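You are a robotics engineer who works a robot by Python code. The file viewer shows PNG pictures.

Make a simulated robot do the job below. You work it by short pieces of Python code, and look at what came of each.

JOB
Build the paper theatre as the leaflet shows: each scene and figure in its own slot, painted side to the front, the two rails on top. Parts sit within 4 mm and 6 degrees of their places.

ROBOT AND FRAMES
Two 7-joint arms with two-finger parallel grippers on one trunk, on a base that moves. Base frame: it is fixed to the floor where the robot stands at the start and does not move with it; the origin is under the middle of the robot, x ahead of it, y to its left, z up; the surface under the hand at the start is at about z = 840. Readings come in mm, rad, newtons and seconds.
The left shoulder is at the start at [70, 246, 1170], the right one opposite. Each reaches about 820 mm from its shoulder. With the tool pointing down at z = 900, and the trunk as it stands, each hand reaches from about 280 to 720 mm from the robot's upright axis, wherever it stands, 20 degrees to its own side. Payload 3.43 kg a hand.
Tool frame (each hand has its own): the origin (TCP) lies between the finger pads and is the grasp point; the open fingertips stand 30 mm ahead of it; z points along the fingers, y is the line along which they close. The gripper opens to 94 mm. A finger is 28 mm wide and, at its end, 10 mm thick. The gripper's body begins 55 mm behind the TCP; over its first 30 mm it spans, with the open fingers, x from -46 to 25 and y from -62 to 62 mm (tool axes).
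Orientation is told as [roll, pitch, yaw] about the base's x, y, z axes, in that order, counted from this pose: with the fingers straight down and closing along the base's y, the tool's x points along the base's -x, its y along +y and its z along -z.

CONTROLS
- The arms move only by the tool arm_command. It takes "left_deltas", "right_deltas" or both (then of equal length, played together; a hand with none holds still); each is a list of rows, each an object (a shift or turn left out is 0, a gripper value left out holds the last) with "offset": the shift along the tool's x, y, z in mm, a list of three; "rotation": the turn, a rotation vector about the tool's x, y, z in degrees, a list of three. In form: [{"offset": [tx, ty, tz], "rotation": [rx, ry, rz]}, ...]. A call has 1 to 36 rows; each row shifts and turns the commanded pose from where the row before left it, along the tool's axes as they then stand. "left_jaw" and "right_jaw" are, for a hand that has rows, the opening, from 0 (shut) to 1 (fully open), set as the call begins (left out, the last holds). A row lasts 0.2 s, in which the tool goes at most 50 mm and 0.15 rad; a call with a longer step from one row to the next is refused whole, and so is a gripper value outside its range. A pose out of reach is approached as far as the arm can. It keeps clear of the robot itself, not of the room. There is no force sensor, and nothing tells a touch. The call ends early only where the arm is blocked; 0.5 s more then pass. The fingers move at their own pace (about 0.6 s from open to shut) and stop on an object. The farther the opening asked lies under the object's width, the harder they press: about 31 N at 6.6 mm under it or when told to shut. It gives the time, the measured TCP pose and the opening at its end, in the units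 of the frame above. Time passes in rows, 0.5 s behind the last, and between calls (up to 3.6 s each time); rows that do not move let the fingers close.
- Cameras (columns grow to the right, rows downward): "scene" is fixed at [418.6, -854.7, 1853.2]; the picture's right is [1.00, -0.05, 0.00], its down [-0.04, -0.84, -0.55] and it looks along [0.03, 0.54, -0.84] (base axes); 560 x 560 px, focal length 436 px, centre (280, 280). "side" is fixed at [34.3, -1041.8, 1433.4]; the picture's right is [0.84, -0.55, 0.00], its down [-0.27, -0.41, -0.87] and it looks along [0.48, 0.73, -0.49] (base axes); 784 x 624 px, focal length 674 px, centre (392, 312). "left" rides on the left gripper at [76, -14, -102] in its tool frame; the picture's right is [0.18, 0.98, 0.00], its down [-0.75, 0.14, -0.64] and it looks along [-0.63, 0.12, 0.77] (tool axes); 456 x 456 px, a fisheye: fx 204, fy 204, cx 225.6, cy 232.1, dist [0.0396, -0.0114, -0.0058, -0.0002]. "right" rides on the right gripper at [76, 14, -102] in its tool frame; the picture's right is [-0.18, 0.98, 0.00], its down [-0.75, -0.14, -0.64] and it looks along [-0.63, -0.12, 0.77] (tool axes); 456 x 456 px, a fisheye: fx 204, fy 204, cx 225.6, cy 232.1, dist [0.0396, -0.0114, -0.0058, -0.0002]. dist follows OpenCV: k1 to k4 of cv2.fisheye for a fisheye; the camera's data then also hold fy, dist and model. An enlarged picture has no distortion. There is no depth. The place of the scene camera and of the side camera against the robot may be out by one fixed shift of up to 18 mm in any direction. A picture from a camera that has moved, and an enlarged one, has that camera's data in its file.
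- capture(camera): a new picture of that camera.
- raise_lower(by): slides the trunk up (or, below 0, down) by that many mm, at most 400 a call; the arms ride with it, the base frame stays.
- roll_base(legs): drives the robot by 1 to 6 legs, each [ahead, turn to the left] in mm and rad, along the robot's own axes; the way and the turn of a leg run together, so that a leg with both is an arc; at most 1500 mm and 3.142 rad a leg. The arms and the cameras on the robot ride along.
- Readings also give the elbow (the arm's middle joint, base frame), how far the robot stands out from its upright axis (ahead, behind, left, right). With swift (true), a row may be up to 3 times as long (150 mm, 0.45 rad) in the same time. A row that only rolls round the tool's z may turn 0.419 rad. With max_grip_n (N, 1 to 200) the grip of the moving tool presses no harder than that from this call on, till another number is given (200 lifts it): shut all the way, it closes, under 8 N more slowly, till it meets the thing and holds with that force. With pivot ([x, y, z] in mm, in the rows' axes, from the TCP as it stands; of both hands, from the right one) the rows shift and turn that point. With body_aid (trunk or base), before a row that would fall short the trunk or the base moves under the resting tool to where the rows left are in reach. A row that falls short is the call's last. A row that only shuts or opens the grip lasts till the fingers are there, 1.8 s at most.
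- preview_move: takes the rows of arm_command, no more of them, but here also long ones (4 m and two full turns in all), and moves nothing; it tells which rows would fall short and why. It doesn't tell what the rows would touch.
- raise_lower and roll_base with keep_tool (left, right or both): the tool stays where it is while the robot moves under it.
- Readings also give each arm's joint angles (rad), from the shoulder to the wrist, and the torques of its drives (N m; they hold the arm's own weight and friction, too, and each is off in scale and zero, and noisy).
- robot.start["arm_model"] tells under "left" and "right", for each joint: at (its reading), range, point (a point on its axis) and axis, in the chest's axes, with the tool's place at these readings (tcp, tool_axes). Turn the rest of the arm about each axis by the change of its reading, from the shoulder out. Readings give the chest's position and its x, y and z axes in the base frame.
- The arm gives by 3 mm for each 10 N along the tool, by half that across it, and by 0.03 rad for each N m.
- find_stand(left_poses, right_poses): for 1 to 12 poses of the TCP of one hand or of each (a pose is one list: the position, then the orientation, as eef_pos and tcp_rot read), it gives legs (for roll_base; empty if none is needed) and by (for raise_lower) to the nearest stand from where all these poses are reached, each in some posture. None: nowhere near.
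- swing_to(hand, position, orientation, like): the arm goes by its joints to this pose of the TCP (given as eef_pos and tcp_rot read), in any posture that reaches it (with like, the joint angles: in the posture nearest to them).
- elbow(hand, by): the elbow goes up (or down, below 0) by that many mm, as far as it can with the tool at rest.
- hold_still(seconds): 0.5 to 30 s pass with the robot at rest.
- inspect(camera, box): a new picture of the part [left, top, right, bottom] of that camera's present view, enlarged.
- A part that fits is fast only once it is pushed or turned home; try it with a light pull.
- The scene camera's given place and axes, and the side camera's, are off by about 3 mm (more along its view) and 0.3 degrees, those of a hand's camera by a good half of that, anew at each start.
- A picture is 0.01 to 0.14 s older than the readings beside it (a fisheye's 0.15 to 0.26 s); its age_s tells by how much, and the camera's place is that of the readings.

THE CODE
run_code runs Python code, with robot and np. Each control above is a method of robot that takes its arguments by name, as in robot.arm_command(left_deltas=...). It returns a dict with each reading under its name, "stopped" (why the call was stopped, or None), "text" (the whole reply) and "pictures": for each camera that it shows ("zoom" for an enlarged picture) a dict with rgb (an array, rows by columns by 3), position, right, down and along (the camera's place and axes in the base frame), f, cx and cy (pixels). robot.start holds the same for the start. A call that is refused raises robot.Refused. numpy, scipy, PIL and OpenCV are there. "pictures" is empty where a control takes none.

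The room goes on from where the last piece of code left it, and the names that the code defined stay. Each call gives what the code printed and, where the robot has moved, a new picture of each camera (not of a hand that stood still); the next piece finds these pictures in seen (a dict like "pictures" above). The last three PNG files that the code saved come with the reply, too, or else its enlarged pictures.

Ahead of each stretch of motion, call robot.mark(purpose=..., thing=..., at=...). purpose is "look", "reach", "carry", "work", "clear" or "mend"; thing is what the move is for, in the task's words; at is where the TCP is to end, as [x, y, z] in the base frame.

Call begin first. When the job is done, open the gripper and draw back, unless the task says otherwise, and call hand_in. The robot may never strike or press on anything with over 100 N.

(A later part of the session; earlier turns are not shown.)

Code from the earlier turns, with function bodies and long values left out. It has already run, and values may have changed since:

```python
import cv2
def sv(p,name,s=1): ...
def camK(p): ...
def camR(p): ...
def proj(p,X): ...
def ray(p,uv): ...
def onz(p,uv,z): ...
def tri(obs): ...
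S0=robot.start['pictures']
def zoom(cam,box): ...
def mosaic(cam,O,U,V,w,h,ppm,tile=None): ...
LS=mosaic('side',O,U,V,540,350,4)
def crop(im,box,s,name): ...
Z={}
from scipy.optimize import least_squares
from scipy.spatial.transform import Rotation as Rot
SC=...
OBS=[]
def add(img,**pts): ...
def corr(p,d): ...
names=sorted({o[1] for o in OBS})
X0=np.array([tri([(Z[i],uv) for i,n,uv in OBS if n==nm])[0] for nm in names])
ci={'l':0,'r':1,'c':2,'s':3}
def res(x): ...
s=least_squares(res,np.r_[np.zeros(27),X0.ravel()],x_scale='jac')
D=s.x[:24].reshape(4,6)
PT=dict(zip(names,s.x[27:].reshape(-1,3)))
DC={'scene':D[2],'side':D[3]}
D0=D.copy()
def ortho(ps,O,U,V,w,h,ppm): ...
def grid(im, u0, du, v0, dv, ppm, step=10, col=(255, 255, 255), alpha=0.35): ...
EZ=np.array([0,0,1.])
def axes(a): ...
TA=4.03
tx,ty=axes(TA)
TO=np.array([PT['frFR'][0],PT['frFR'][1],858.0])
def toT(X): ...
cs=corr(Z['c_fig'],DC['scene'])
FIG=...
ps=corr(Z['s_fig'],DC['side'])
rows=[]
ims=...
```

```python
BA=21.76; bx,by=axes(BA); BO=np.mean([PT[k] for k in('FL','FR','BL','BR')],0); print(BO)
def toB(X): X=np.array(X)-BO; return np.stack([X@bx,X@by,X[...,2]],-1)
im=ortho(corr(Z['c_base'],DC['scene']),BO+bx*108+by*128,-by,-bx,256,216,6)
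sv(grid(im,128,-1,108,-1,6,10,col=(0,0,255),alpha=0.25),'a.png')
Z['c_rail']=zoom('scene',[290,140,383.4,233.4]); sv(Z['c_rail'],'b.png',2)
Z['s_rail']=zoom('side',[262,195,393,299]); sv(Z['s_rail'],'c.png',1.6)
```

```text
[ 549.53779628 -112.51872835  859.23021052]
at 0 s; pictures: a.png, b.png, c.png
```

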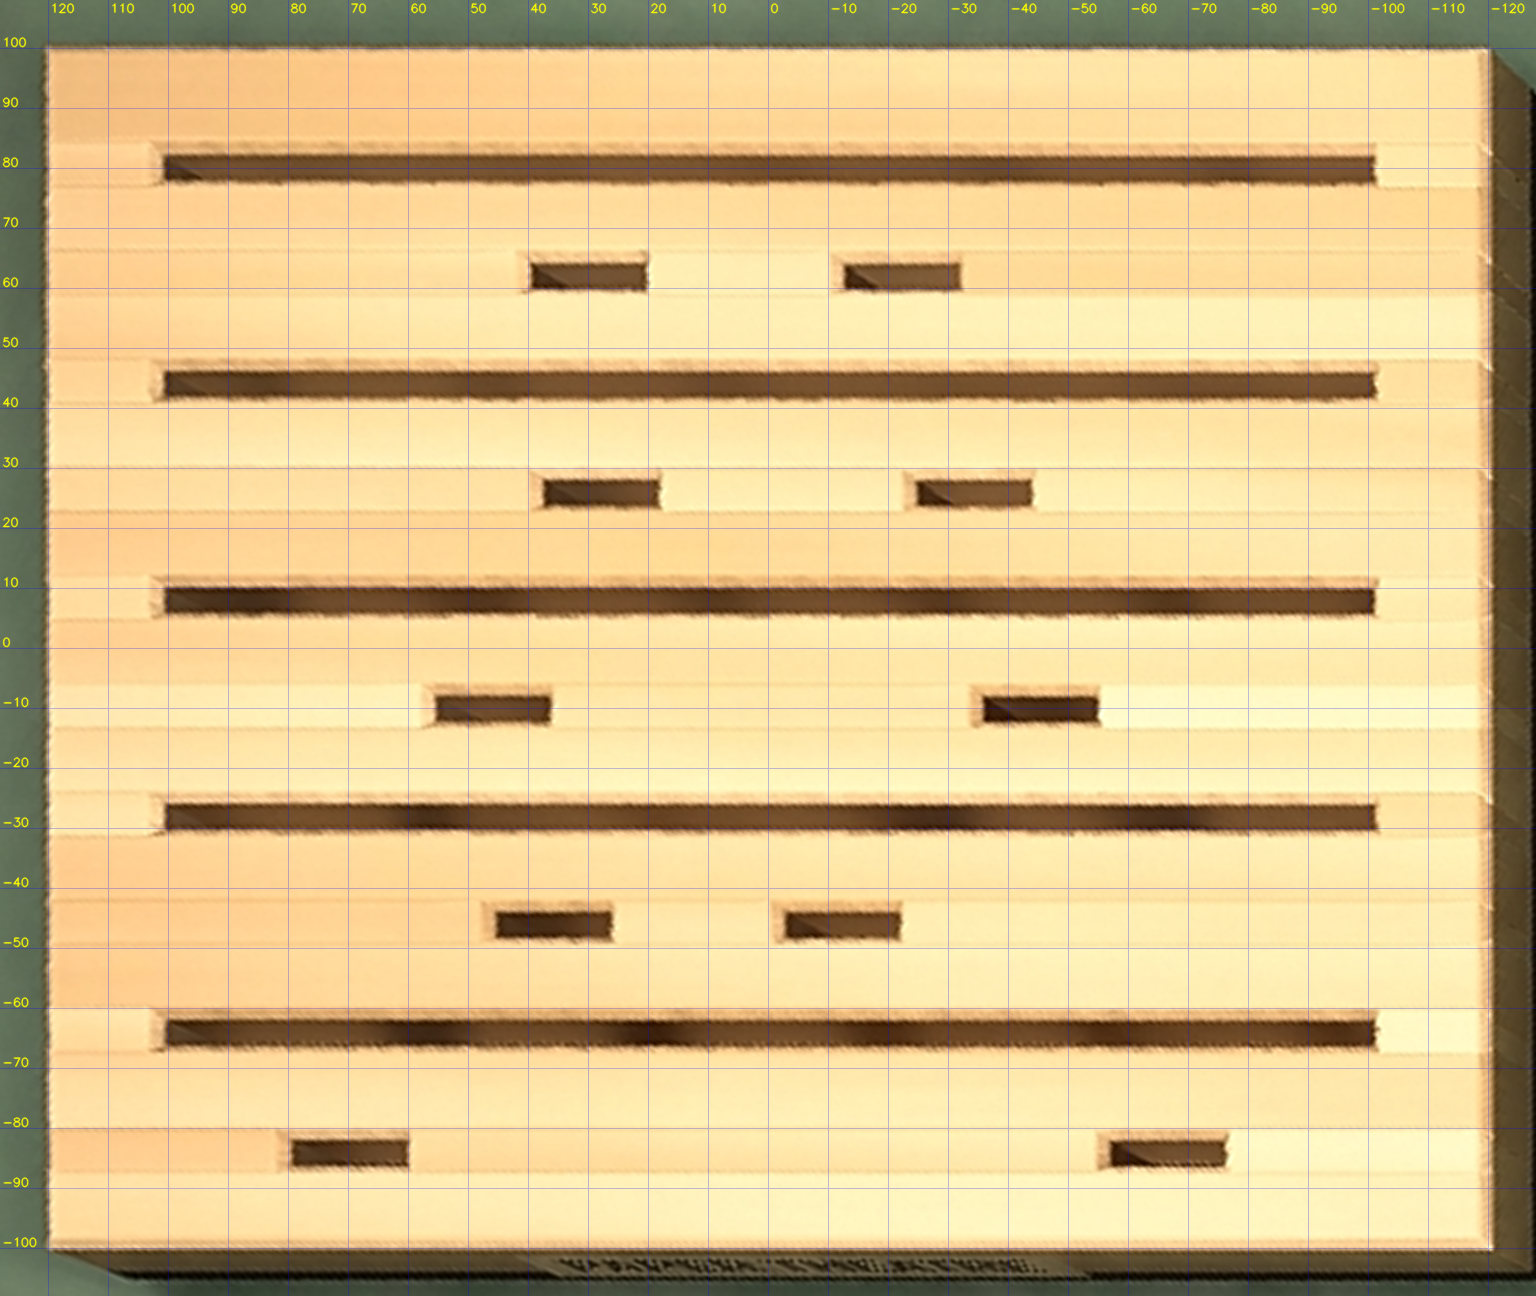

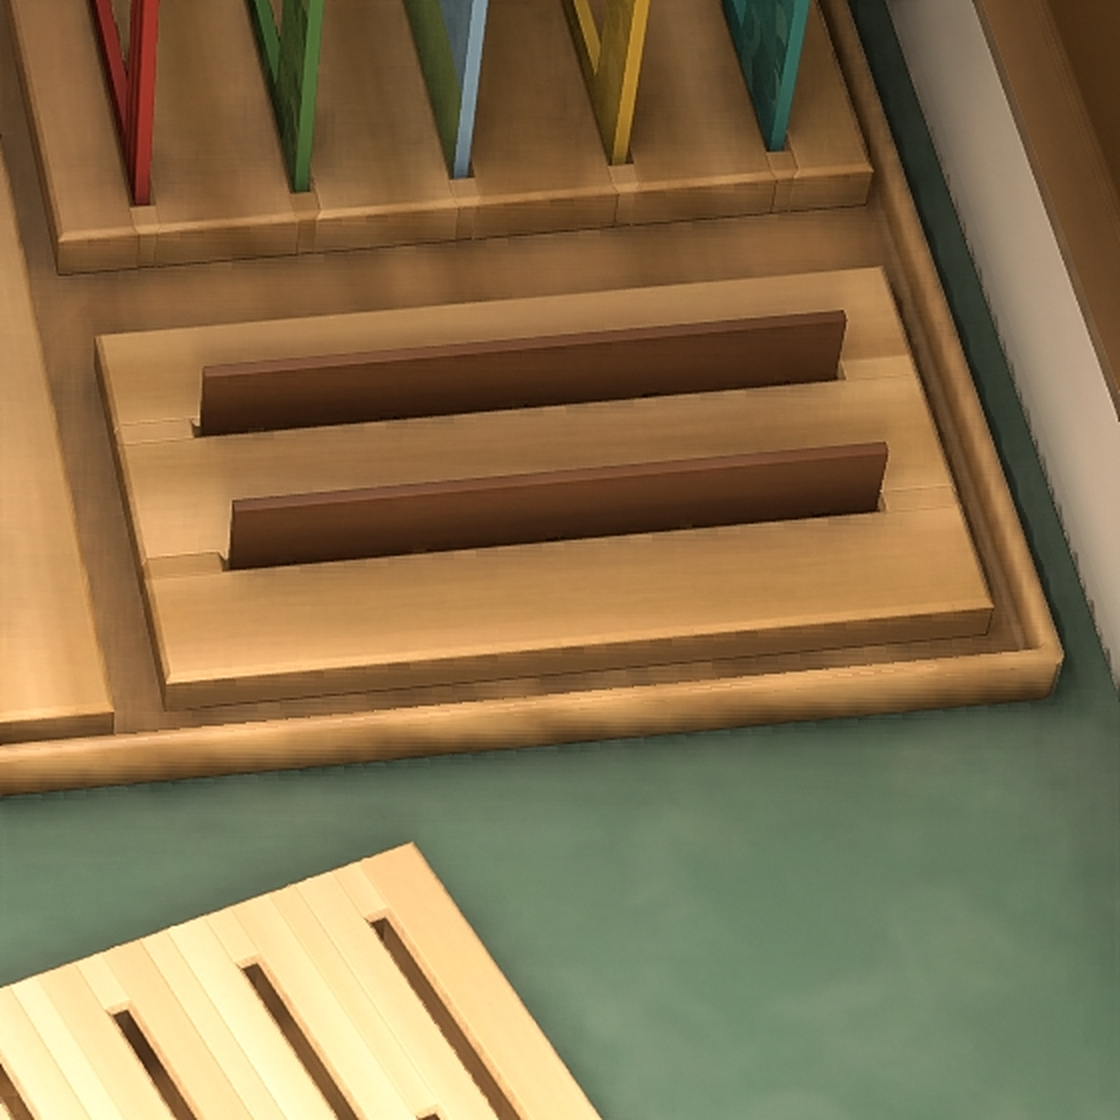

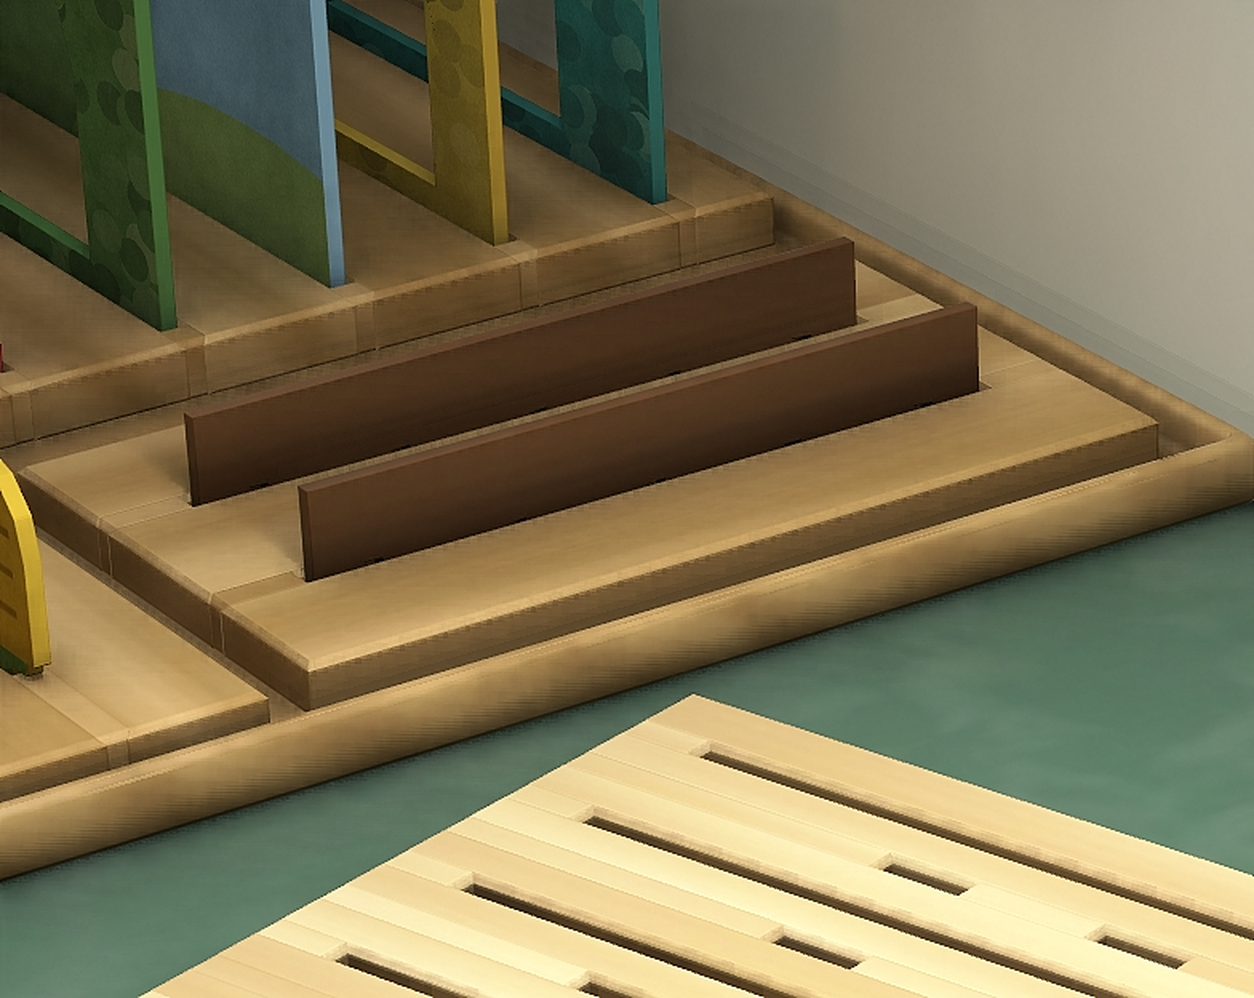

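```python
def C(n): return corr(Z[n],DC['scene'] if n[0]=='c' else DC['side'])
cr,sr=C('c_rail'),C('s_rail')
for n,a_,b_ in [('r1 front',(203,373),(193,420)),('r1 back',(846,317),(854,242)),('r2 front',(232,508),(308,491)),('r2 back',(888,450),(977,309))]:
    X,e=tri([(cr,np.array(a_)/2),(sr,np.array(b_)/1.6)]); print(n,np.round(toT(X),1),np.round(e,1))
sc0=corr(S0['scene'],DC['scene']); sd0=corr(S0['side'],DC['side'])
for uv in [(1120,700),(888,0)]: X=onz(cr,np.array(uv)/2,840); print('back edge scene',X.round(1),toT(X).round(1))
for uv in [(670,120),(1254,425)]: X=onz(sr,np.array(uv)/1.6,840); print('back edge side',X.round(1),toT(X).round(1))
for uv in [(400,245),(480,292)]: X=onz(sd0,uv,840); print('back edge side',X.round(1),toT(X).round(1))
for uv in [(132,232),(300,385),(500,575)]: X=onz(sd0,uv,840); print('front edge side',X.round(1))
for uv in [(242,200),(262,380),(277,550)]: X=onz(sc0,uv,840); print('front edge scene',X.round(1))
sv(zoom('scene',[270,0,560,290]),'a.png',2)
sv(zoom('side',[330,0,784,360]),'b.png',1.5)
sv(zoom('left',[230,60,456,286]),'c.png',2.2)
```

```text
r1 front [178.1  99.5  18.4] [0.6 0.6]
r1 back [352.7 100.   18.5] [0.4 0.4]
r2 front [177.7  47.9  19.5] [0.5 0.5]
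r2 back [353.   50.   17.7] [0.4 0.4]
back edge scene [792.5  93.7 840. ] [406.8 -12.1 -18. ]
back edge scene [773.8 373.5 840. ] [407.8 268.4 -18. ]
back edge side [778.9 384.  840. ] [413.6 278.5 -18. ]
back edge side [796.6 131.2 840. ] [413.5  25.  -18. ]
back edge side [792.2  95.8 840. ] [406.6  -9.9 -18. ]
back edge side [ 796.7 -173.2  840. ] [ 392.2 -278.6  -18. ]
front edge side [318.9 492.3 840. ]
front edge side [ 375.9 -262.4  840. ]
front edge side [ 400.9 -690.4  840. ]
front edge scene [345.8 109.4 840. ]
front edge scene [ 394.4 -484.   840. ]
front edge scene [ 415.5 -835.   840. ]
at 0 s; pictures: a.png, b.png, c.png
```

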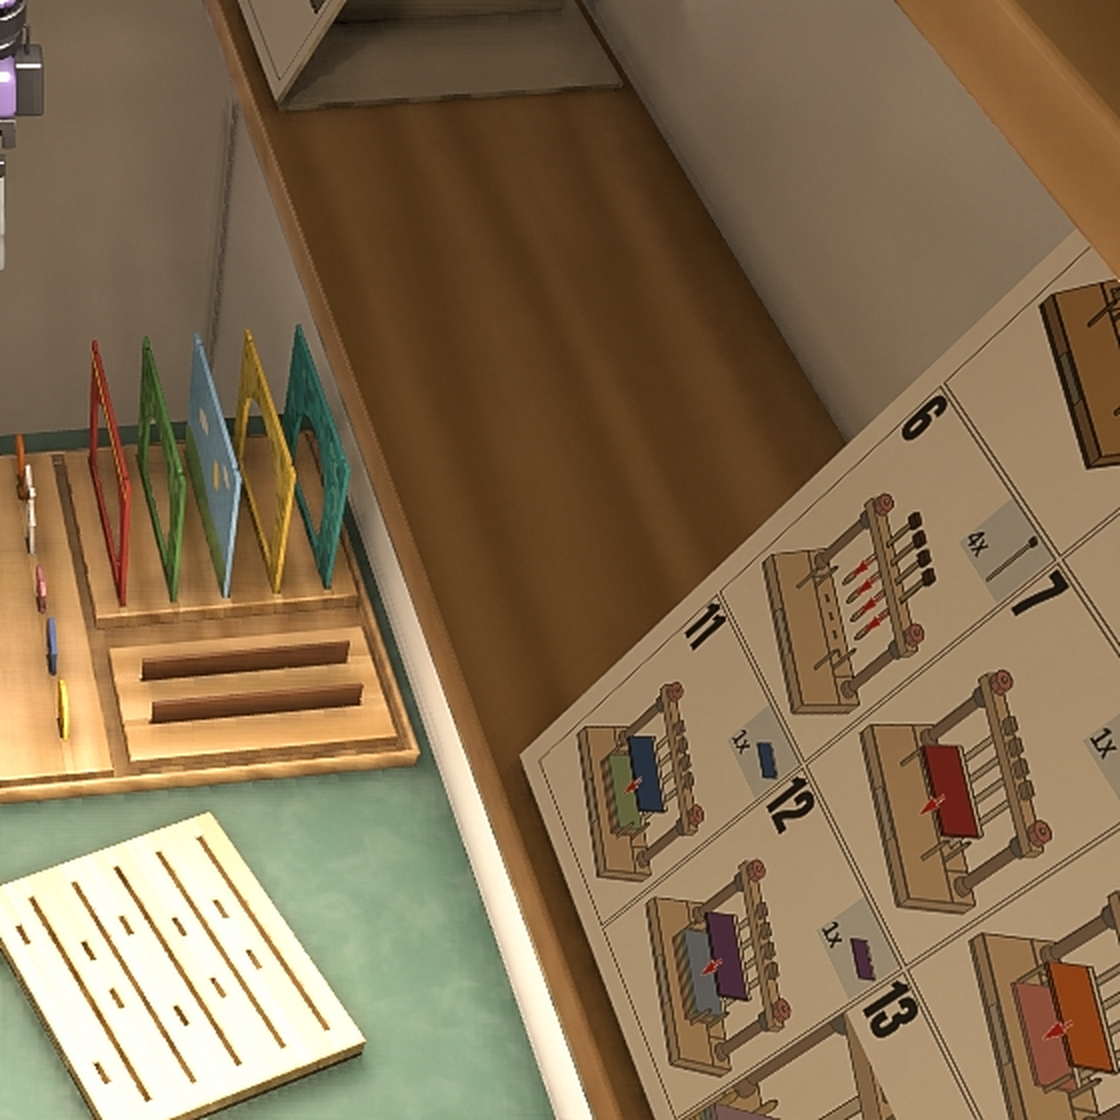

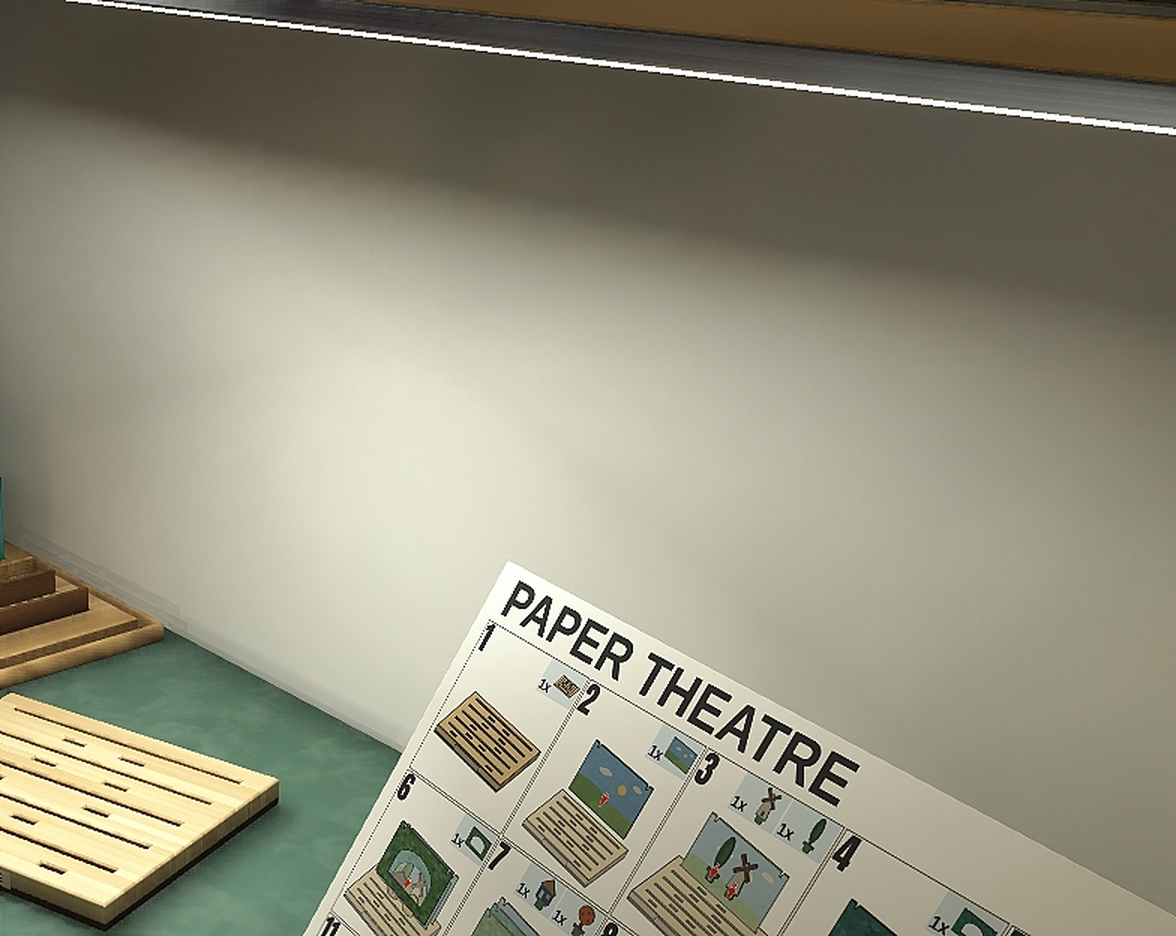

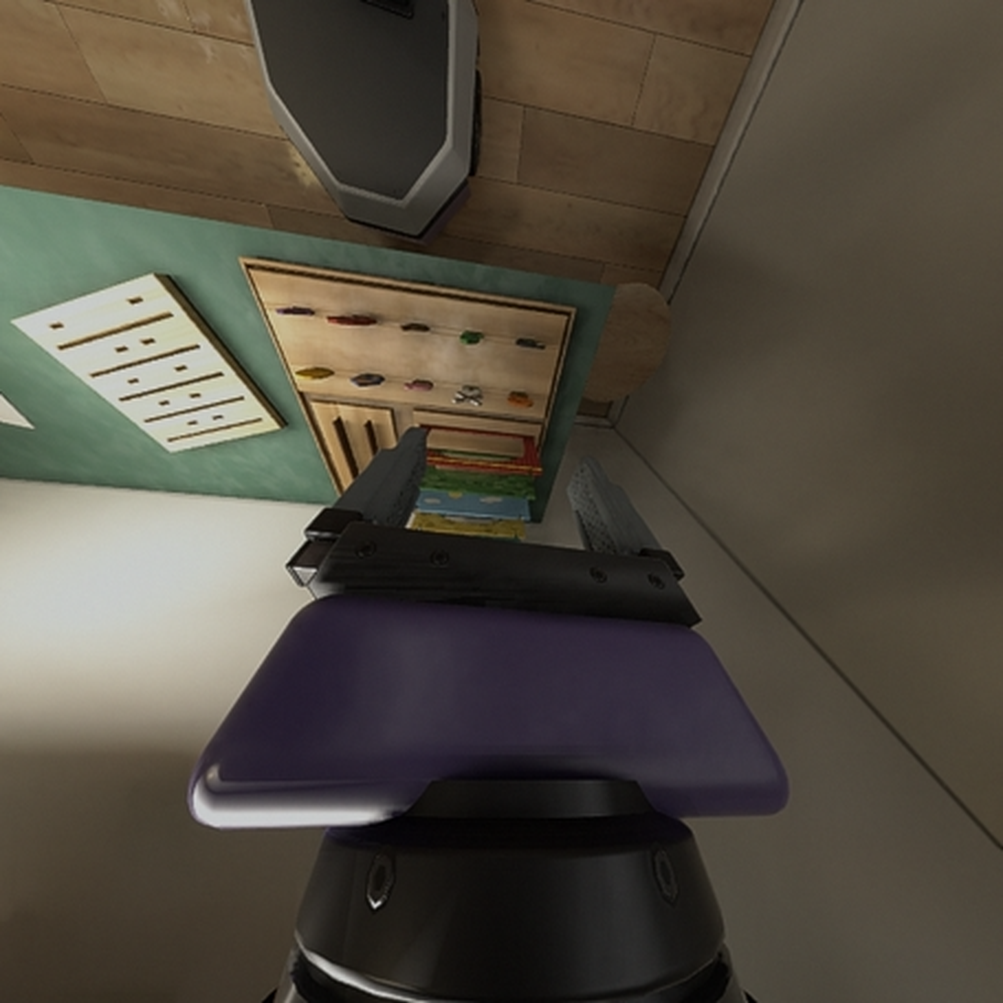

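```python
za=corr(zoom('scene',[270,0,560,290]),DC['scene']); zb=corr(zoom('side',[330,0,784,360]),DC['side']); zc=corr(zoom('left',[230,60,456,286]),D0[0])
def plane(p,a,b): n=np.cross(ray(p,a),ray(p,b)); n/=np.linalg.norm(n); return n,n@p['position']
def line_at(pl1,pl2,ax,val):
    return np.linalg.solve(np.array([pl1[0],pl2[0],ax]),[pl1[1],pl2[1],val])
p1=plane(za,(205/2,0),(590/2,1120/2)); p2=plane(zb,(365/1.5,0),(1176/1.5,82/1.5))
for y in(-400,0,400): X=line_at(p1,p2,[0,1,0],y); print('shelf lower front',X.round(),toT(X).round())
p3=plane(zb,(70/1.5,0),(1176/1.5,132/1.5))
# room corner (vertical line)
q1=plane(zc,(614/2.2,428/2.2),(1003/2.2,850/2.2)); q2=plane(corr(Z['r_tray'],D0[1]),(835/2.4,736/2.4),(1094/2.4,808/2.4)); q3=plane(za,(237/2,105/2),(215/2,400/2))
for qq in (q2,q3):
  for z in (400,900): X=line_at(q1,qq,[0,0,1],z); print('corner',X.round(),toT(X).round())
for uv in [(612,428),(668,270),(775,0)]: X=onz(zc,np.array(uv)/2.2,0); print('floor',X.round(),toT(X).round())
sv(zoom('left',[255,130,345,220]),'a.png',2.2)
# gripper outline from the side camera, right hand, near end face y=-55
pg=corr(Z['s_grip'],DC['side']); T=np.array([356.8,-38.5,1146.0])
for yy in (-50,-55,-60):
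    o=[]
    for uv in [(481,420),(712,391),(722,490),(492,518),(600,938),(742,918),(548,535),(713,517)]:
        d=ray(pg,np.array(uv)/1.6); X=pg['position']+d*(T[1]+yy-pg['position'][1])/d[1]-T; o.append(X[[0,2]].round(1))
    print(yy,o)
```

```text
shelf lower front [ 616. -400. 1362.] [ 196. -492.  504.]
shelf lower front [ 589.    0. 1363.] [197. -91. 505.]
shelf lower front [ 562.  400. 1365.] [198. 310. 507.]
corner [ 750. 1084.  400.] [ 434.  979. -458.]
corner [ 731. 1048.  900.] [412. 944.  42.]
corner [ 742. 1069.  400.] [ 425.  964. -458.]
corner [ 729. 1045.  900.] [410. 941.  42.]
floor [ 763. 1092.    0.] [ 447.  986. -858.]
floor [141. 999.   0.] [-180.  937. -858.]
floor [-344.  956.    0.] [-666.  928. -858.]
-50 [array([-21.9,  74.7]), array([25.4, 74.7]), array([25.1, 55.2]), array([-22.5,  55.8]), array([-12.1, -31.6]), array([ 18.7, -32.7]), array([-11.7,  51.1]), array([22.6, 50.1])]
-55 [array([-23.5,  75.8]), array([23.6, 75.8]), array([23.3, 56.4]), array([-24.,  57.]), array([-13.6, -29.9]), array([ 17. , -31.1]), array([-13.3,  52.3]), array([20.8, 51.4])]
-60 [array([-25. ,  76.9]), array([21.8, 76.9]), array([21.5, 57.6]), array([-25.5,  58.2]), array([-15.2, -28.2]), array([ 15.2, -29.4]), array([-14.9,  53.5]), array([19. , 52.6])]
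at 0 s; pictures: a.png
```

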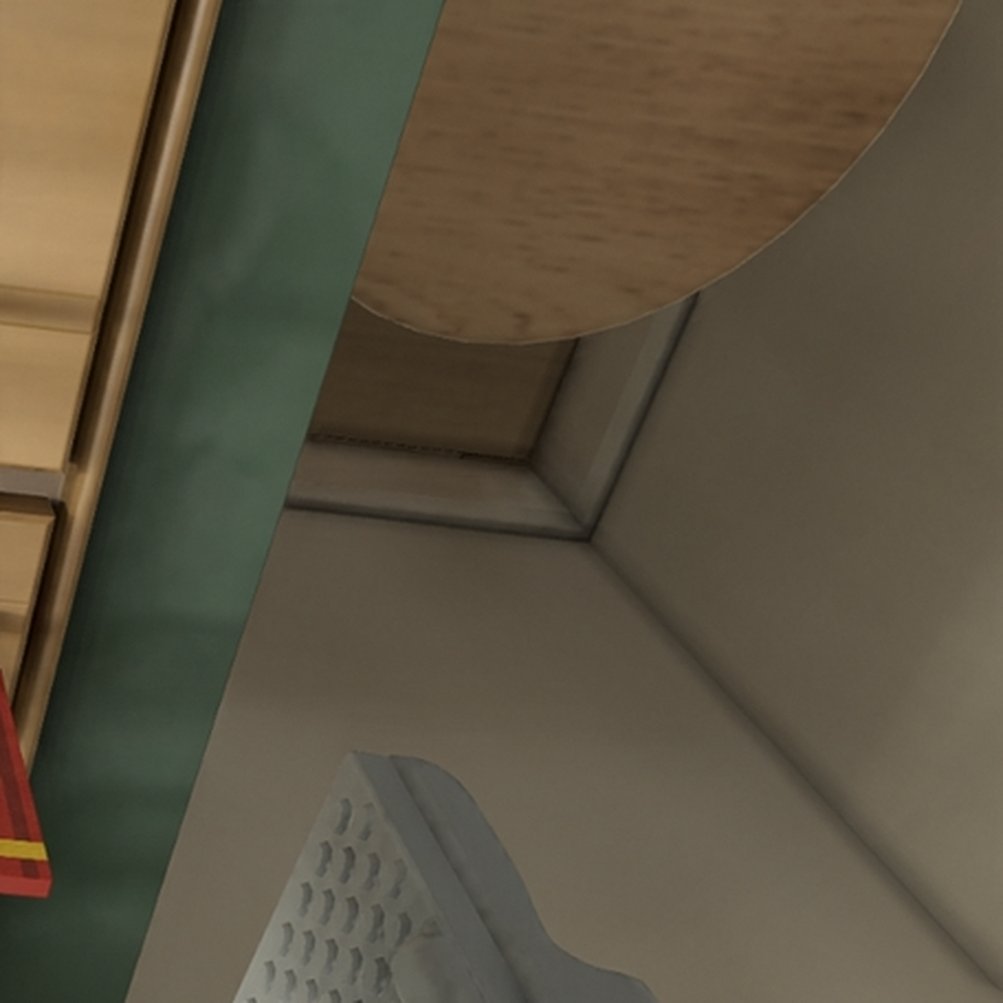

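```python
zz=corr(zoom('left',[255,130,345,220]),D0[0])
for uv in [(310,437),(532,461),(578,340)]: X=onz(zz,np.array(uv)/2.2,0); print('skirting foot',X.round(),toT(X).round(1))
for h in (80,100,120):
  print(h,[toT(onz(zz,np.array(uv)/2.2,h)).round(1) for uv in [(286,509),(593,541)]])
for h in (1383,1388,1393):
  print(h,[toT(onz(za,np.array(uv)/2,h)).round(1) for uv in [(622,88),(846,440),(226,0),(620,1120)]])
for uv in [(950/2.4,788/2.4)]: print('table back corner',toT(onz(corr(Z['l_sc'],D0[0]),uv,840)))
# top front edge of the shelf
p4=plane(zb,(1000/1.5,2/1.5),(1176/1.5,16/1.5)); p5=plane(za,(226/2,0),(622/2,1120/2))
print(toT(line_at(p4,p5,[0,1,0],-500)).round(), line_at(p4,p5,[0,1,0],-500))
# gripper rail ends, from the left camera; the rail's face is at tool x=+24
pl=corr(S0['left'],D0[0]); TL_=np.array([437.9,400.3,1157.8])
for uv in [(312/2.2,590/2.2),(701/2.2,622/2.2),(352/2.2,524/2.2),(664/2.2,556/2.2),(190/2.2,800/2.2),(788/2.2,790/2.2)]:
    d=ray(zc,uv); X=zc['position']+d*(TL_[0]-24-zc['position'][0])/d[0]-TL_; print(X.round(1))
sv(zoom('scene',[215,0,300,85]),'a.png',1.8); sv(zoom('scene',[190,95,290,195]),'b.png',1.8)
```

```text
skirting foot [725. 867.   0.] [ 394.   764.5 -858. ]
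skirting foot [ 712. 1031.    0.] [ 392.2  929.  -858. ]
skirting foot [ 628. 1023.   -0.] [ 308.2  926.9 -858. ]
80 [array([ 418.5,  735. , -778. ]), array([ 415.8,  954.3, -778. ])]
100 [array([ 411.3,  727.8, -758. ]), array([ 408.8,  943.4, -758. ])]
120 [array([ 404.2,  720.6, -738. ]), array([ 401.7,  932.4, -738. ])]
1383 [array([396.3, -29.5, 525. ]), array([ 402.6, -335.7,  525. ]), array([200.7,  94.1, 525. ]), array([ 195.1, -668.5,  525. ])]
1388 [array([391.9, -39.1, 530. ]), array([ 398. , -342.1,  530. ]), array([198.3,  83.2, 530. ]), array([ 192.7, -671.4,  530. ])]
1393 [array([387.4, -48.7, 535. ]), array([ 393.5, -348.4,  535. ]), array([195.9,  72.3, 535. ]), array([ 190.4, -674.2,  535. ])]
table back corner [406.18140775 459.37504377 -18.        ]
[ 197. -592.  523.] [ 624.18439618 -500.         1381.11420613]
[-24.  -44.2  76.3]
[-24.   46.6  75.7]
[-24.  -45.1  57.6]
[-24.   48.5  55.1]
[-24.  -42.4 102.8]
[-24.   42.8 102.5]
at 0 s; pictures: a.png, b.png
```

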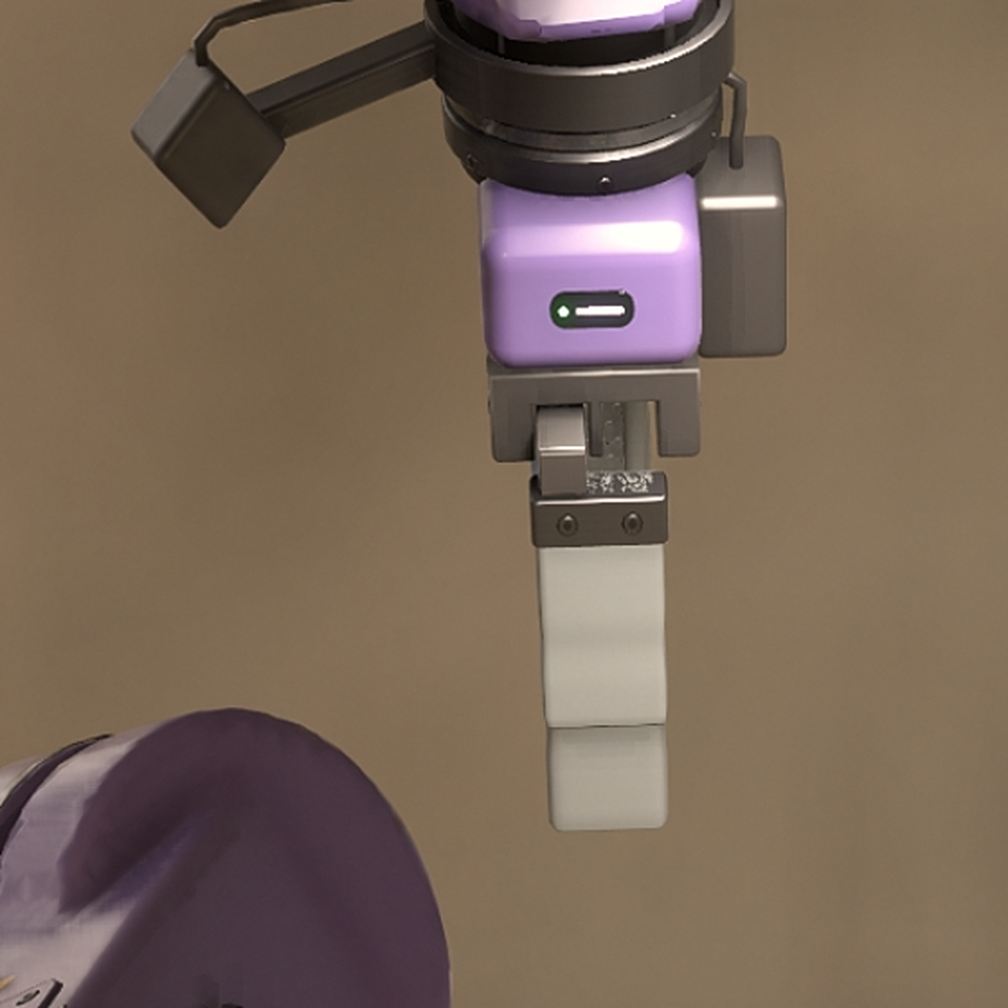

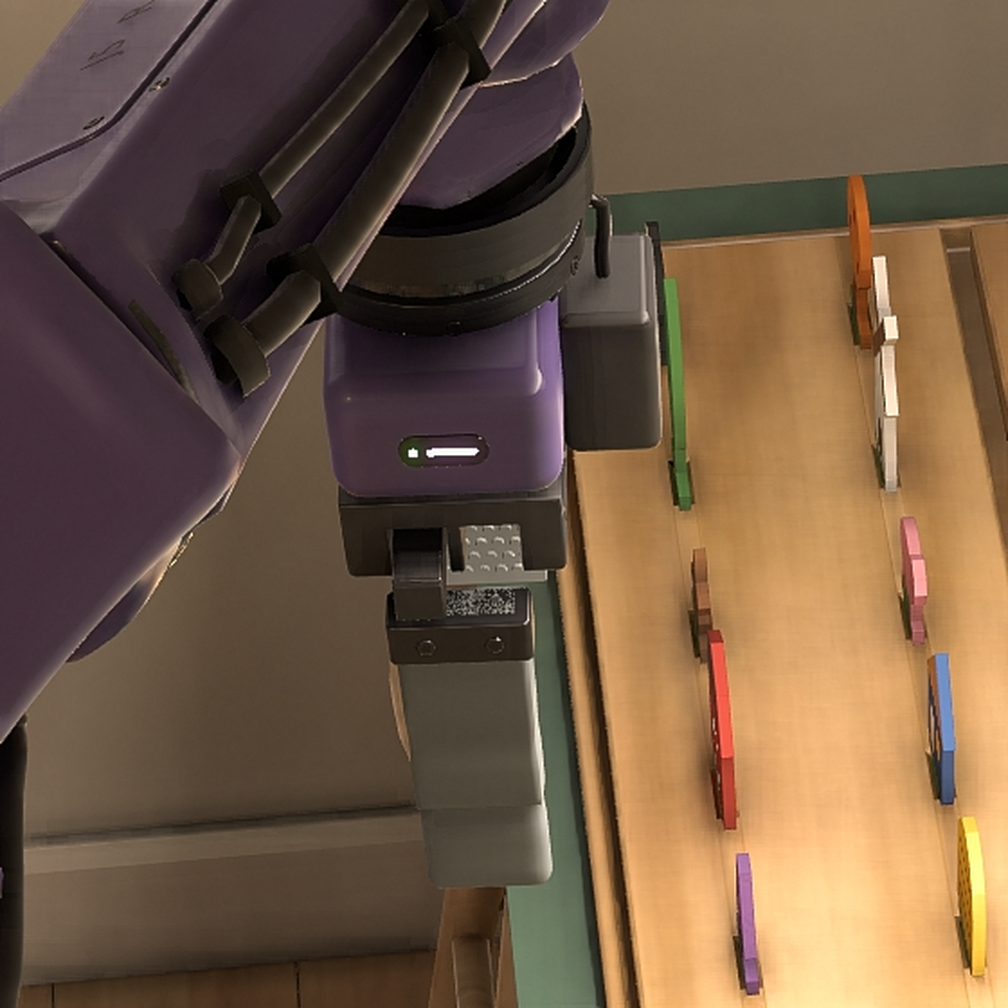

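```python
Z['c_rb']=zoom('scene',[100,265,260,425]); sv(Z['c_rb'],'a.png',1.8)
Z['r_rb']=zoom('right',[155,0,285,130]); sv(Z['r_rb'],'b.png',2.2)
Z['c_arm']=zoom('scene',[0,0,290,290]); sv(Z['c_arm'],'c.png',2)
```

```text
at 0 s; pictures: a.png, b.png, c.png
```

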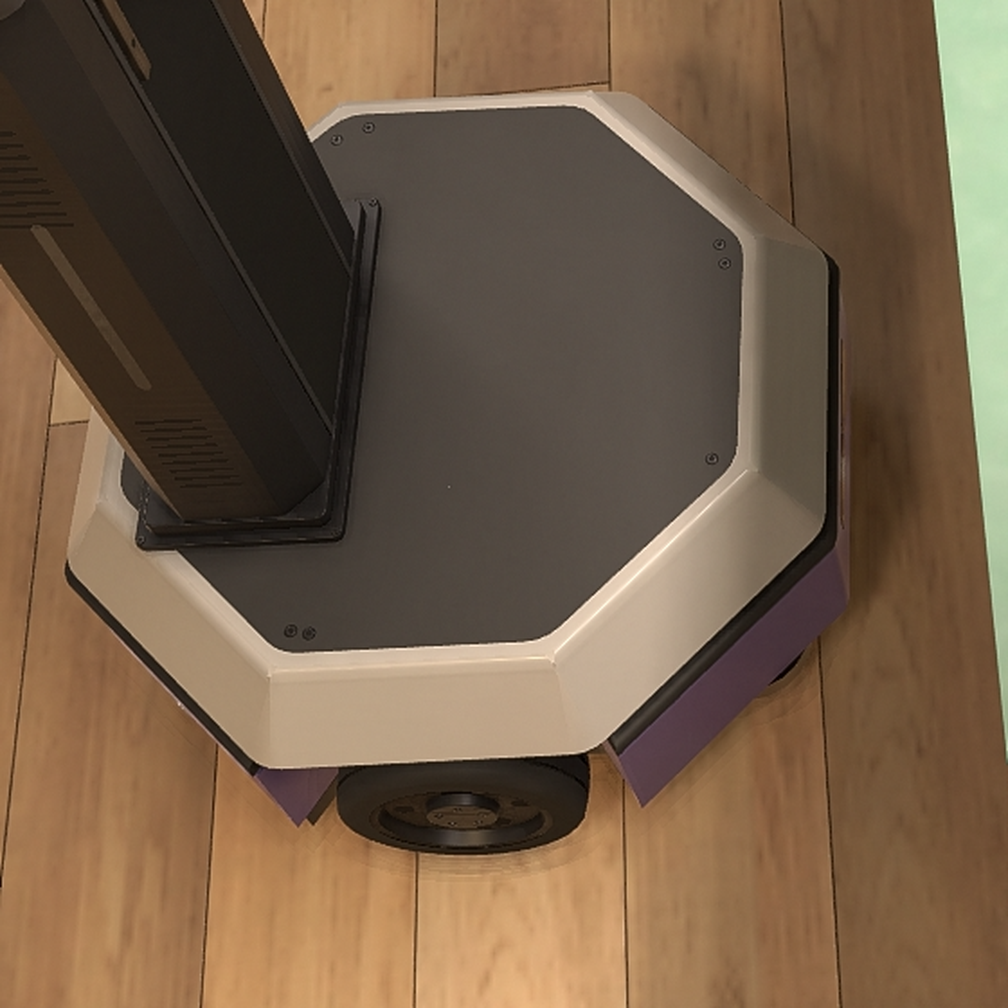

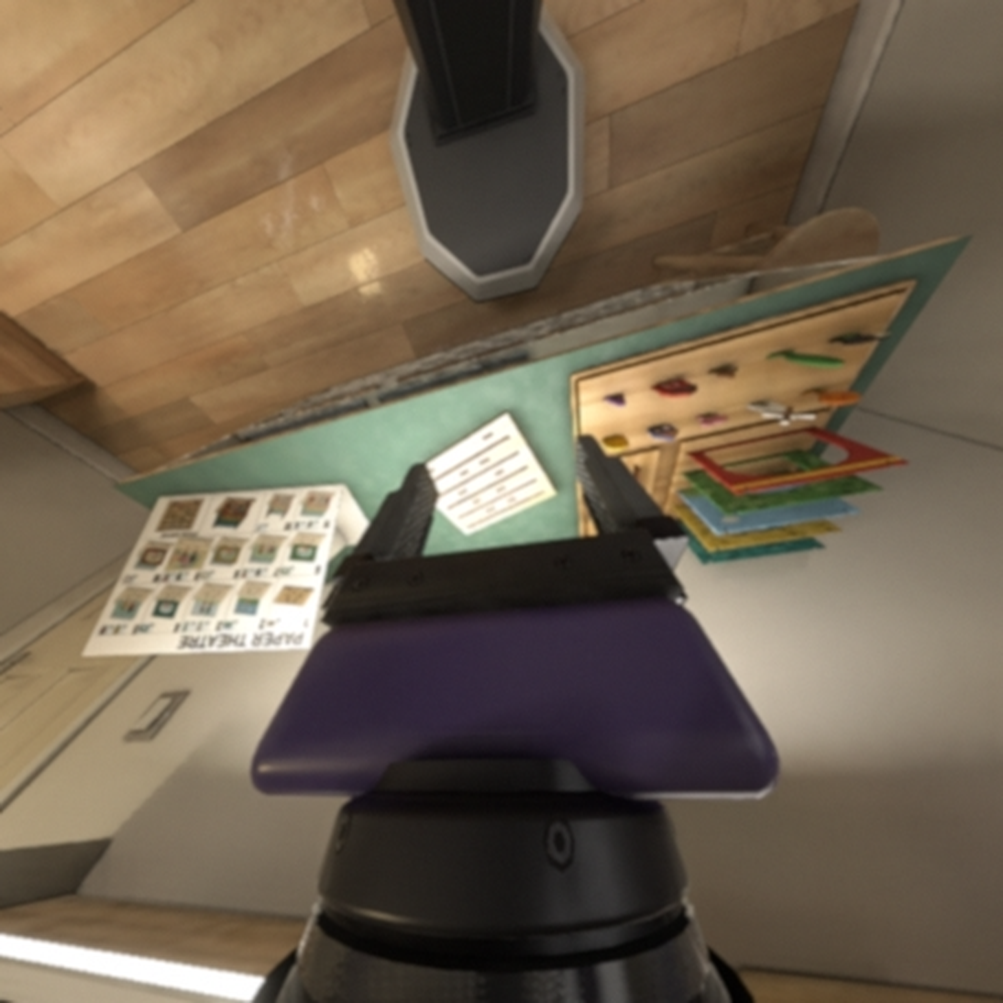

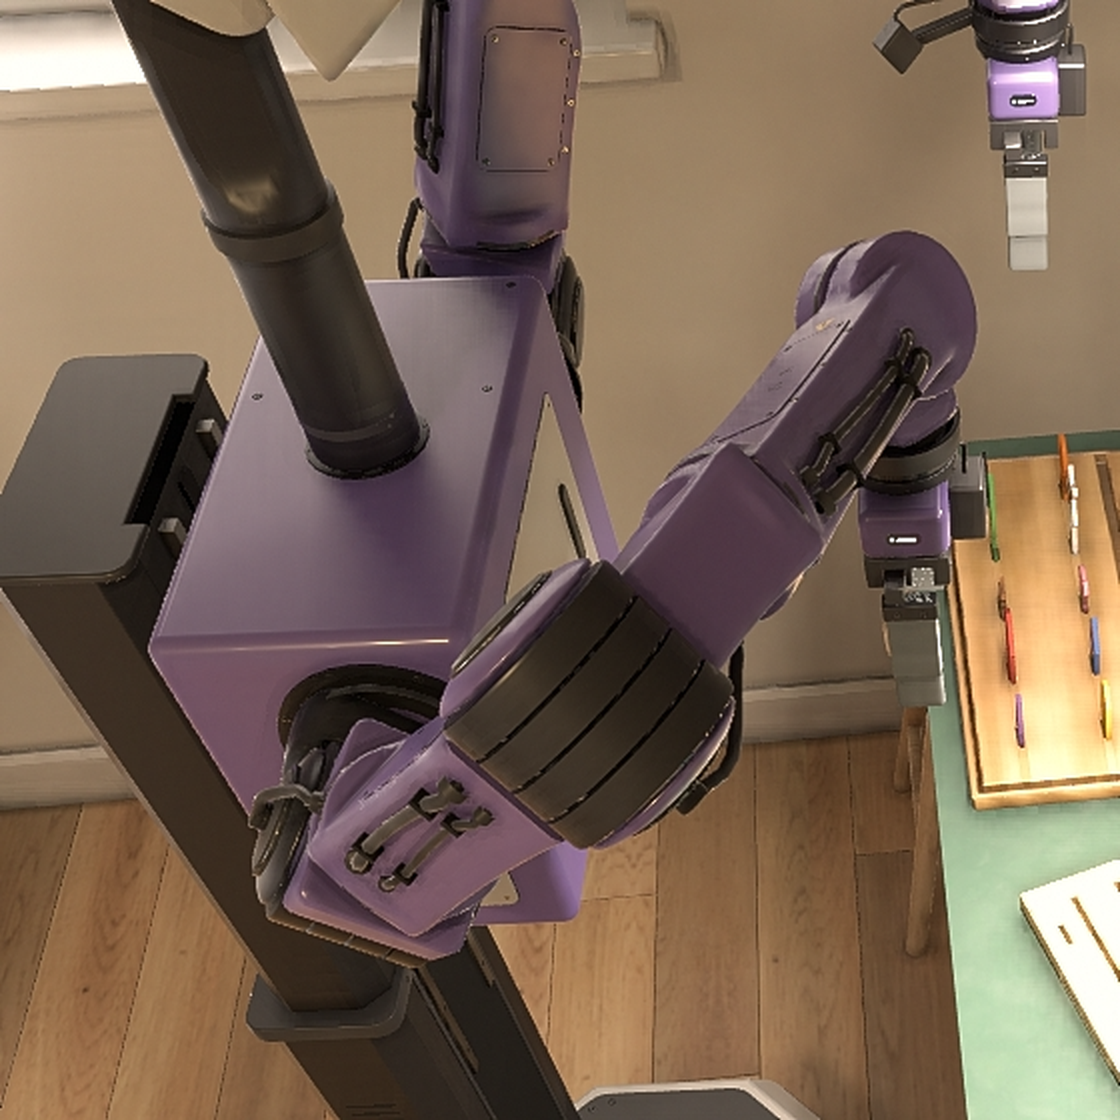

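```python
AM=robot.start['arm_model']
R0=np.diag([-1.,1,-1])
def rpy2R(r): return Rot.from_euler('xyz',r).as_matrix()@R0
def R2rpy(R): return Rot.from_matrix(R@R0.T).as_euler('xyz')
def fk(q,hand='left',full=False):
    m=AM[hand]; R=np.eye(3); t=np.zeros(3); P=[];A=[]
    for i in range(7):
        p=np.array(m['point'][i]); a=np.array(m['axis'][i]); a=a/np.linalg.norm(a)
        P.append(R@p+t); A.append(R@a)
        Ri=Rot.from_rotvec(a*(q[i]-m['at'][i])).as_matrix()
        t=t+R@(p-Ri@p); R=R@Ri
    X=R@np.array(m['tcp'])+t; Rt=R@np.array(m['tool_axes']).T
    return (X,Rt,np.array(P),np.array(A)) if full else (X,Rt)
def ik(X,Rt,q0,hand='left',it=60):
    q=np.array(q0,float); rg=np.array(AM[hand]['range'])
    for _ in range(it):
        x,R,P,A=fk(q,hand,True)
        e=np.r_[X-x,Rot.from_matrix(Rt@R.T).as_rotvec()*200]
        if np.linalg.norm(e)<0.2: break
        J=np.vstack([np.cross(A,x-P).T,A.T*200])
        w=np.clip(np.minimum(q-rg[:,0],rg[:,1]-q)/0.3,0.05,1)
        dq=w*(J.T@np.linalg.solve((J*w)@J.T+25*np.eye(6),e)); dq*=min(1,0.25/np.abs(dq).max())
        q=np.clip(q+dq,rg[:,0]+0.03,rg[:,1]-0.03)
    return q,np.linalg.norm(e)
def Rtool(yaw,tilt=0,side=0):
    # yaw about z; tilt: fingers lean along the tool's -x (hand toward camera side)
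    return Rot.from_euler('z',yaw,degrees=True).as_matrix()@Rot.from_euler('y',-tilt,degrees=True).as_matrix()@Rot.from_euler('x',side,degrees=True).as_matrix()@R0
SCN={'red':174.3,'green':219.3,'blue':264.3,'yellow':309.3,'teal':354.4}
SLOT={'blue':(80,0),'teal':(44,0),'green':(8,0),'yellow':(-28,0),'red':(-64,0),'poplar':(62,30),'mill':(62,-22),'barn':(26,28),'hay':(26,-34),'house':(-10,46),'orange':(-10,-45),'sheep':(-46,36),'pig':(-46,-12),'purple':(-84,70),'rabbit':(-84,-66)}
def Tp(u,v,w): return TO+tx*u+ty*v+EZ*w
def Bp(u,v,w): return BO+bx*u+by*v+EZ*w
poses={}
for k in ('red','teal'): poses['p_'+k]=(Tp(SCN[k],288,127),Rtool(TA+90))
for k in ('blue','red'): poses['s_'+k]=(Bp(*SLOT[k],127),Rtool(BA+90))
for k in ('sheep','purple','orange'): poses['p_'+k]=(Tp(FIG[k][0]-12,FIG[k][1],40),Rtool(TA,25))
for k in ('mill','purple','rabbit'): poses['s_'+k]=(Bp(SLOT[k][0]-12,SLOT[k][1],40),Rtool(BA,25))
poses['p_rail']=(Tp(265,50,32),Rtool(TA)); poses['s_rail']=(Bp(8,-85,180),Rtool(BA))
qL=np.array(AM['left']['at'])
for hd,adv,dz in [(-22,20,0),(-28,0,0),(-28,0,60),(-35,0,0)]:
    Rz=Rot.from_euler('z',hd,degrees=True).as_matrix(); ch=np.array([adv,0,1170.6+dz]); print('---',hd,adv,dz)
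    for n,(X,R) in poses.items():
        q,e=ik(Rz.T@(X-ch),Rz.T@R,qL); x,_,P,A=fk(q,'left',True)
        print(n,round(e,1),q.round(2),'elbow',(Rz@P[3]+ch).round(),'d',np.linalg.norm(P[5]-P[1]).round())
print(robot.find_stand(left_poses=[list(X)+list(R2rpy(R)) for X,R in poses.values()])['text'])
```

```text
--- -22 20 0
p_red 0.0 [ 2.48  0.09 -0.93  1.94  0.92 -0.96  0.95] elbow [ 372.  176. 1386.] d 402.0
p_teal 0.0 [ 2.09  0.37 -0.79  1.02  0.96 -1.38  1.45] elbow [ 445.  229. 1282.] d 574.0
s_blue 0.2 [ 2.3  -0.37 -0.15  1.32  0.75 -1.19  2.61] elbow [ 345.   25. 1329.] d 530.0
s_red 0.2 [ 2.58 -0.37  0.28  1.68  0.46 -0.96  2.89] elbow [ 288.   36. 1382.] d 461.0
p_sheep 0.1 [ 2.94  0.55 -1.36  2.44  2.02 -0.54 -2.64] elbow [ 292.  345. 1397.] d 273.0
p_purple 151.1 [ 2.7   0.26  0.06  2.48  0.55  0.73 -0.56] elbow [ 339.  215. 1412.] d 261.0
p_orange 0.1 [ 2.94  0.59 -1.17  2.29  1.93 -0.34 -2.52] elbow [ 299.  352. 1389.] d 316.0
s_mill 0.2 [ 2.21 -0.37  0.18  1.47 -0.42 -0.71  1.84] elbow [ 351.   13. 1308.] d 504.0
s_purple 0.2 [ 2.52 -0.37  0.54  2.05 -0.88 -0.65  2.53] elbow [ 295.   26. 1370.] d 377.0
s_rabbit 0.1 [ 2.16 -0.37  0.61  1.44 -0.73 -1.08  2.42] elbow [ 348.    3. 1296.] d 509.0
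p_rail 0.0 [ 2.21  0.01 -0.34  1.58  0.63 -0.81  0.12] elbow [ 413.  121. 1320.] d 482.0
s_rail 0.1 [ 2.29 -0.37  0.12  1.05  0.57 -1.41  1.47] elbow [ 342.   19. 1325.] d 570.0
--- -28 0 0
p_red 0.0 [ 2.49  0.2  -1.04  1.91  0.9  -0.96  0.94] elbow [ 375.  172. 1384.] d 410.0
p_teal 0.0 [ 2.1   0.51 -0.86  0.98  0.96 -1.4   1.45] elbow [ 446.  223. 1277.] d 579.0
s_blue 0.1 [ 2.27 -0.37 -0.35  1.38  0.93 -1.22  2.49] elbow [ 333.   -6. 1326.] d 520.0
s_red 0.1 [ 2.59 -0.37  0.12  1.74  0.59 -0.95  2.76] elbow [ 272.   11. 1385.] d 448.0
p_sheep 0.1 [ 2.94  0.58 -1.5   2.39  1.95 -0.6  -2.52] elbow [ 306.  324. 1391.] d 288.0
p_purple 174.4 [ 2.81  0.35 -0.15  2.48  0.48  0.72 -0.61] elbow [ 328.  220. 1417.] d 261.0
p_orange 0.0 [ 2.94  0.61 -1.31  2.24  1.83 -0.42 -2.36] elbow [ 312.  328. 1385.] d 328.0
s_mill 0.1 [ 2.23 -0.37  0.01  1.53 -0.23 -0.61  1.67] elbow [ 332.  -17. 1312.] d 492.0
s_purple 0.2 [ 2.55 -0.37  0.41  2.1  -0.83 -0.54  2.45] elbow [ 274.    2. 1375.] d 363.0
s_rabbit 0.1 [ 2.24 -0.37  0.44  1.52 -0.6  -0.92  2.31] elbow [ 321.  -24. 1314.] d 494.0
p_rail 0.0 [ 2.22  0.13 -0.41  1.59  0.61 -0.8   0.09] elbow [ 416.  114. 1322.] d 480.0
s_rail 0.2 [ 2.31 -0.37 -0.1   1.14  0.75 -1.39  1.34] elbow [ 324.   -9. 1331.] d 558.0
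--- -28 0 60
p_red 0.0 [ 2.4   0.31 -0.95  1.9   0.92 -0.81  0.84] elbow [ 400.  191. 1418.] d 414.0
p_teal 0.0 [ 1.98  0.55 -0.78  0.95  0.96 -1.29  1.4 ] elbow [ 455.  227. 1305.] d 582.0
s_blue 0.1 [ 2.15 -0.37 -0.36  1.36  0.93 -1.09  2.43] elbow [ 349.  -15. 1356.] d 523.0
s_red 0.2 [ 2.44 -0.37  0.12  1.73  0.53 -0.8   2.73] elbow [ 299.   -3. 1418.] d 451.0
p_sheep 0.2 [ 2.94  0.82 -1.46  2.29 -1.24  0.62  0.01] elbow [ 321.  371. 1402.] d 313.0
p_purple 69.7 [ 2.32  0.43 -0.05  2.48  0.16  0.99 -0.48] elbow [ 422.  193. 1388.] d 261.0
p_orange 0.0 [ 2.93  0.84 -1.28  2.15 -1.18  0.41  0.17] elbow [ 326.  371. 1398.] d 351.0
s_mill 0.1 [ 2.06 -0.37 -0.02  1.45 -0.36 -0.55  1.78] elbow [ 351.  -26. 1330.] d 507.0
s_purple 0.1 [ 2.31 -0.37  0.37  2.02 -1.15 -0.56  2.76] elbow [ 313.  -18. 1390.] d 384.0
s_rabbit 0.1 [ 2.05 -0.37  0.41  1.44 -0.76 -0.9   2.42] elbow [ 342.  -34. 1329.] d 509.0
p_rail 0.0 [ 2.06  0.17 -0.37  1.52  0.62 -0.7   0.04] elbow [ 437.  114. 1341.] d 495.0
s_rail 0.1 [ 2.21 -0.37 -0.09  1.16  0.68 -1.24  1.29] elbow [ 336.  -16. 1369.] d 555.0
--- -35 0 0
p_red 0.0 [ 2.58  0.31 -1.19  1.94  0.84 -0.93  0.88] elbow [ 388.  169. 1391.] d 403.0
p_teal 0.1 [ 2.2   0.62 -0.98  1.06  0.94 -1.36  1.36] elbow [ 461.  207. 1288.] d 568.0
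s_blue 0.2 [ 2.29 -0.37 -0.51  1.54  1.07 -1.2   2.35] elbow [ 329.  -42. 1332.] d 491.0
s_red 0.1 [ 2.64 -0.37 -0.    1.88  0.71 -0.92  2.64] elbow [ 265.  -13. 1393.] d 417.0
p_sheep 0.0 [ 2.94  0.65 -1.71  2.35  1.91 -0.76 -2.43] elbow [ 344.  301. 1381.] d 299.0
p_purple 269.1 [ 2.94 -0.13 -0.22  2.48  0.04  0.43  0.26] elbow [ 252.   87. 1447.] d 261.0
p_orange 0.0 [ 2.94  0.65 -1.53  2.22  1.81 -0.58 -2.27] elbow [ 348.  298. 1379.] d 334.0
s_mill 0.1 [ 2.27 -0.37 -0.12  1.68 -0.06 -0.49  1.52] elbow [ 326.  -52. 1322.] d 461.0
s_purple 0.1 [ 2.59 -0.37  0.32  2.22 -0.84 -0.44  2.48] elbow [ 268.  -26. 1382.] d 333.0
s_rabbit 0.1 [ 2.32 -0.37  0.31  1.67 -0.5  -0.78  2.25] elbow [ 309.  -54. 1332.] d 464.0
p_rail 0.0 [ 2.29  0.25 -0.52  1.7   0.6  -0.73  0.01] elbow [ 432.  103. 1334.] d 458.0
s_rail 0.0 [ 2.38 -0.37 -0.25  1.34  0.86 -1.33  1.21] elbow [ 313.  -38. 1349.] d 527.0
legs: None
by: None
at 0 s; pictures: scene, side
```

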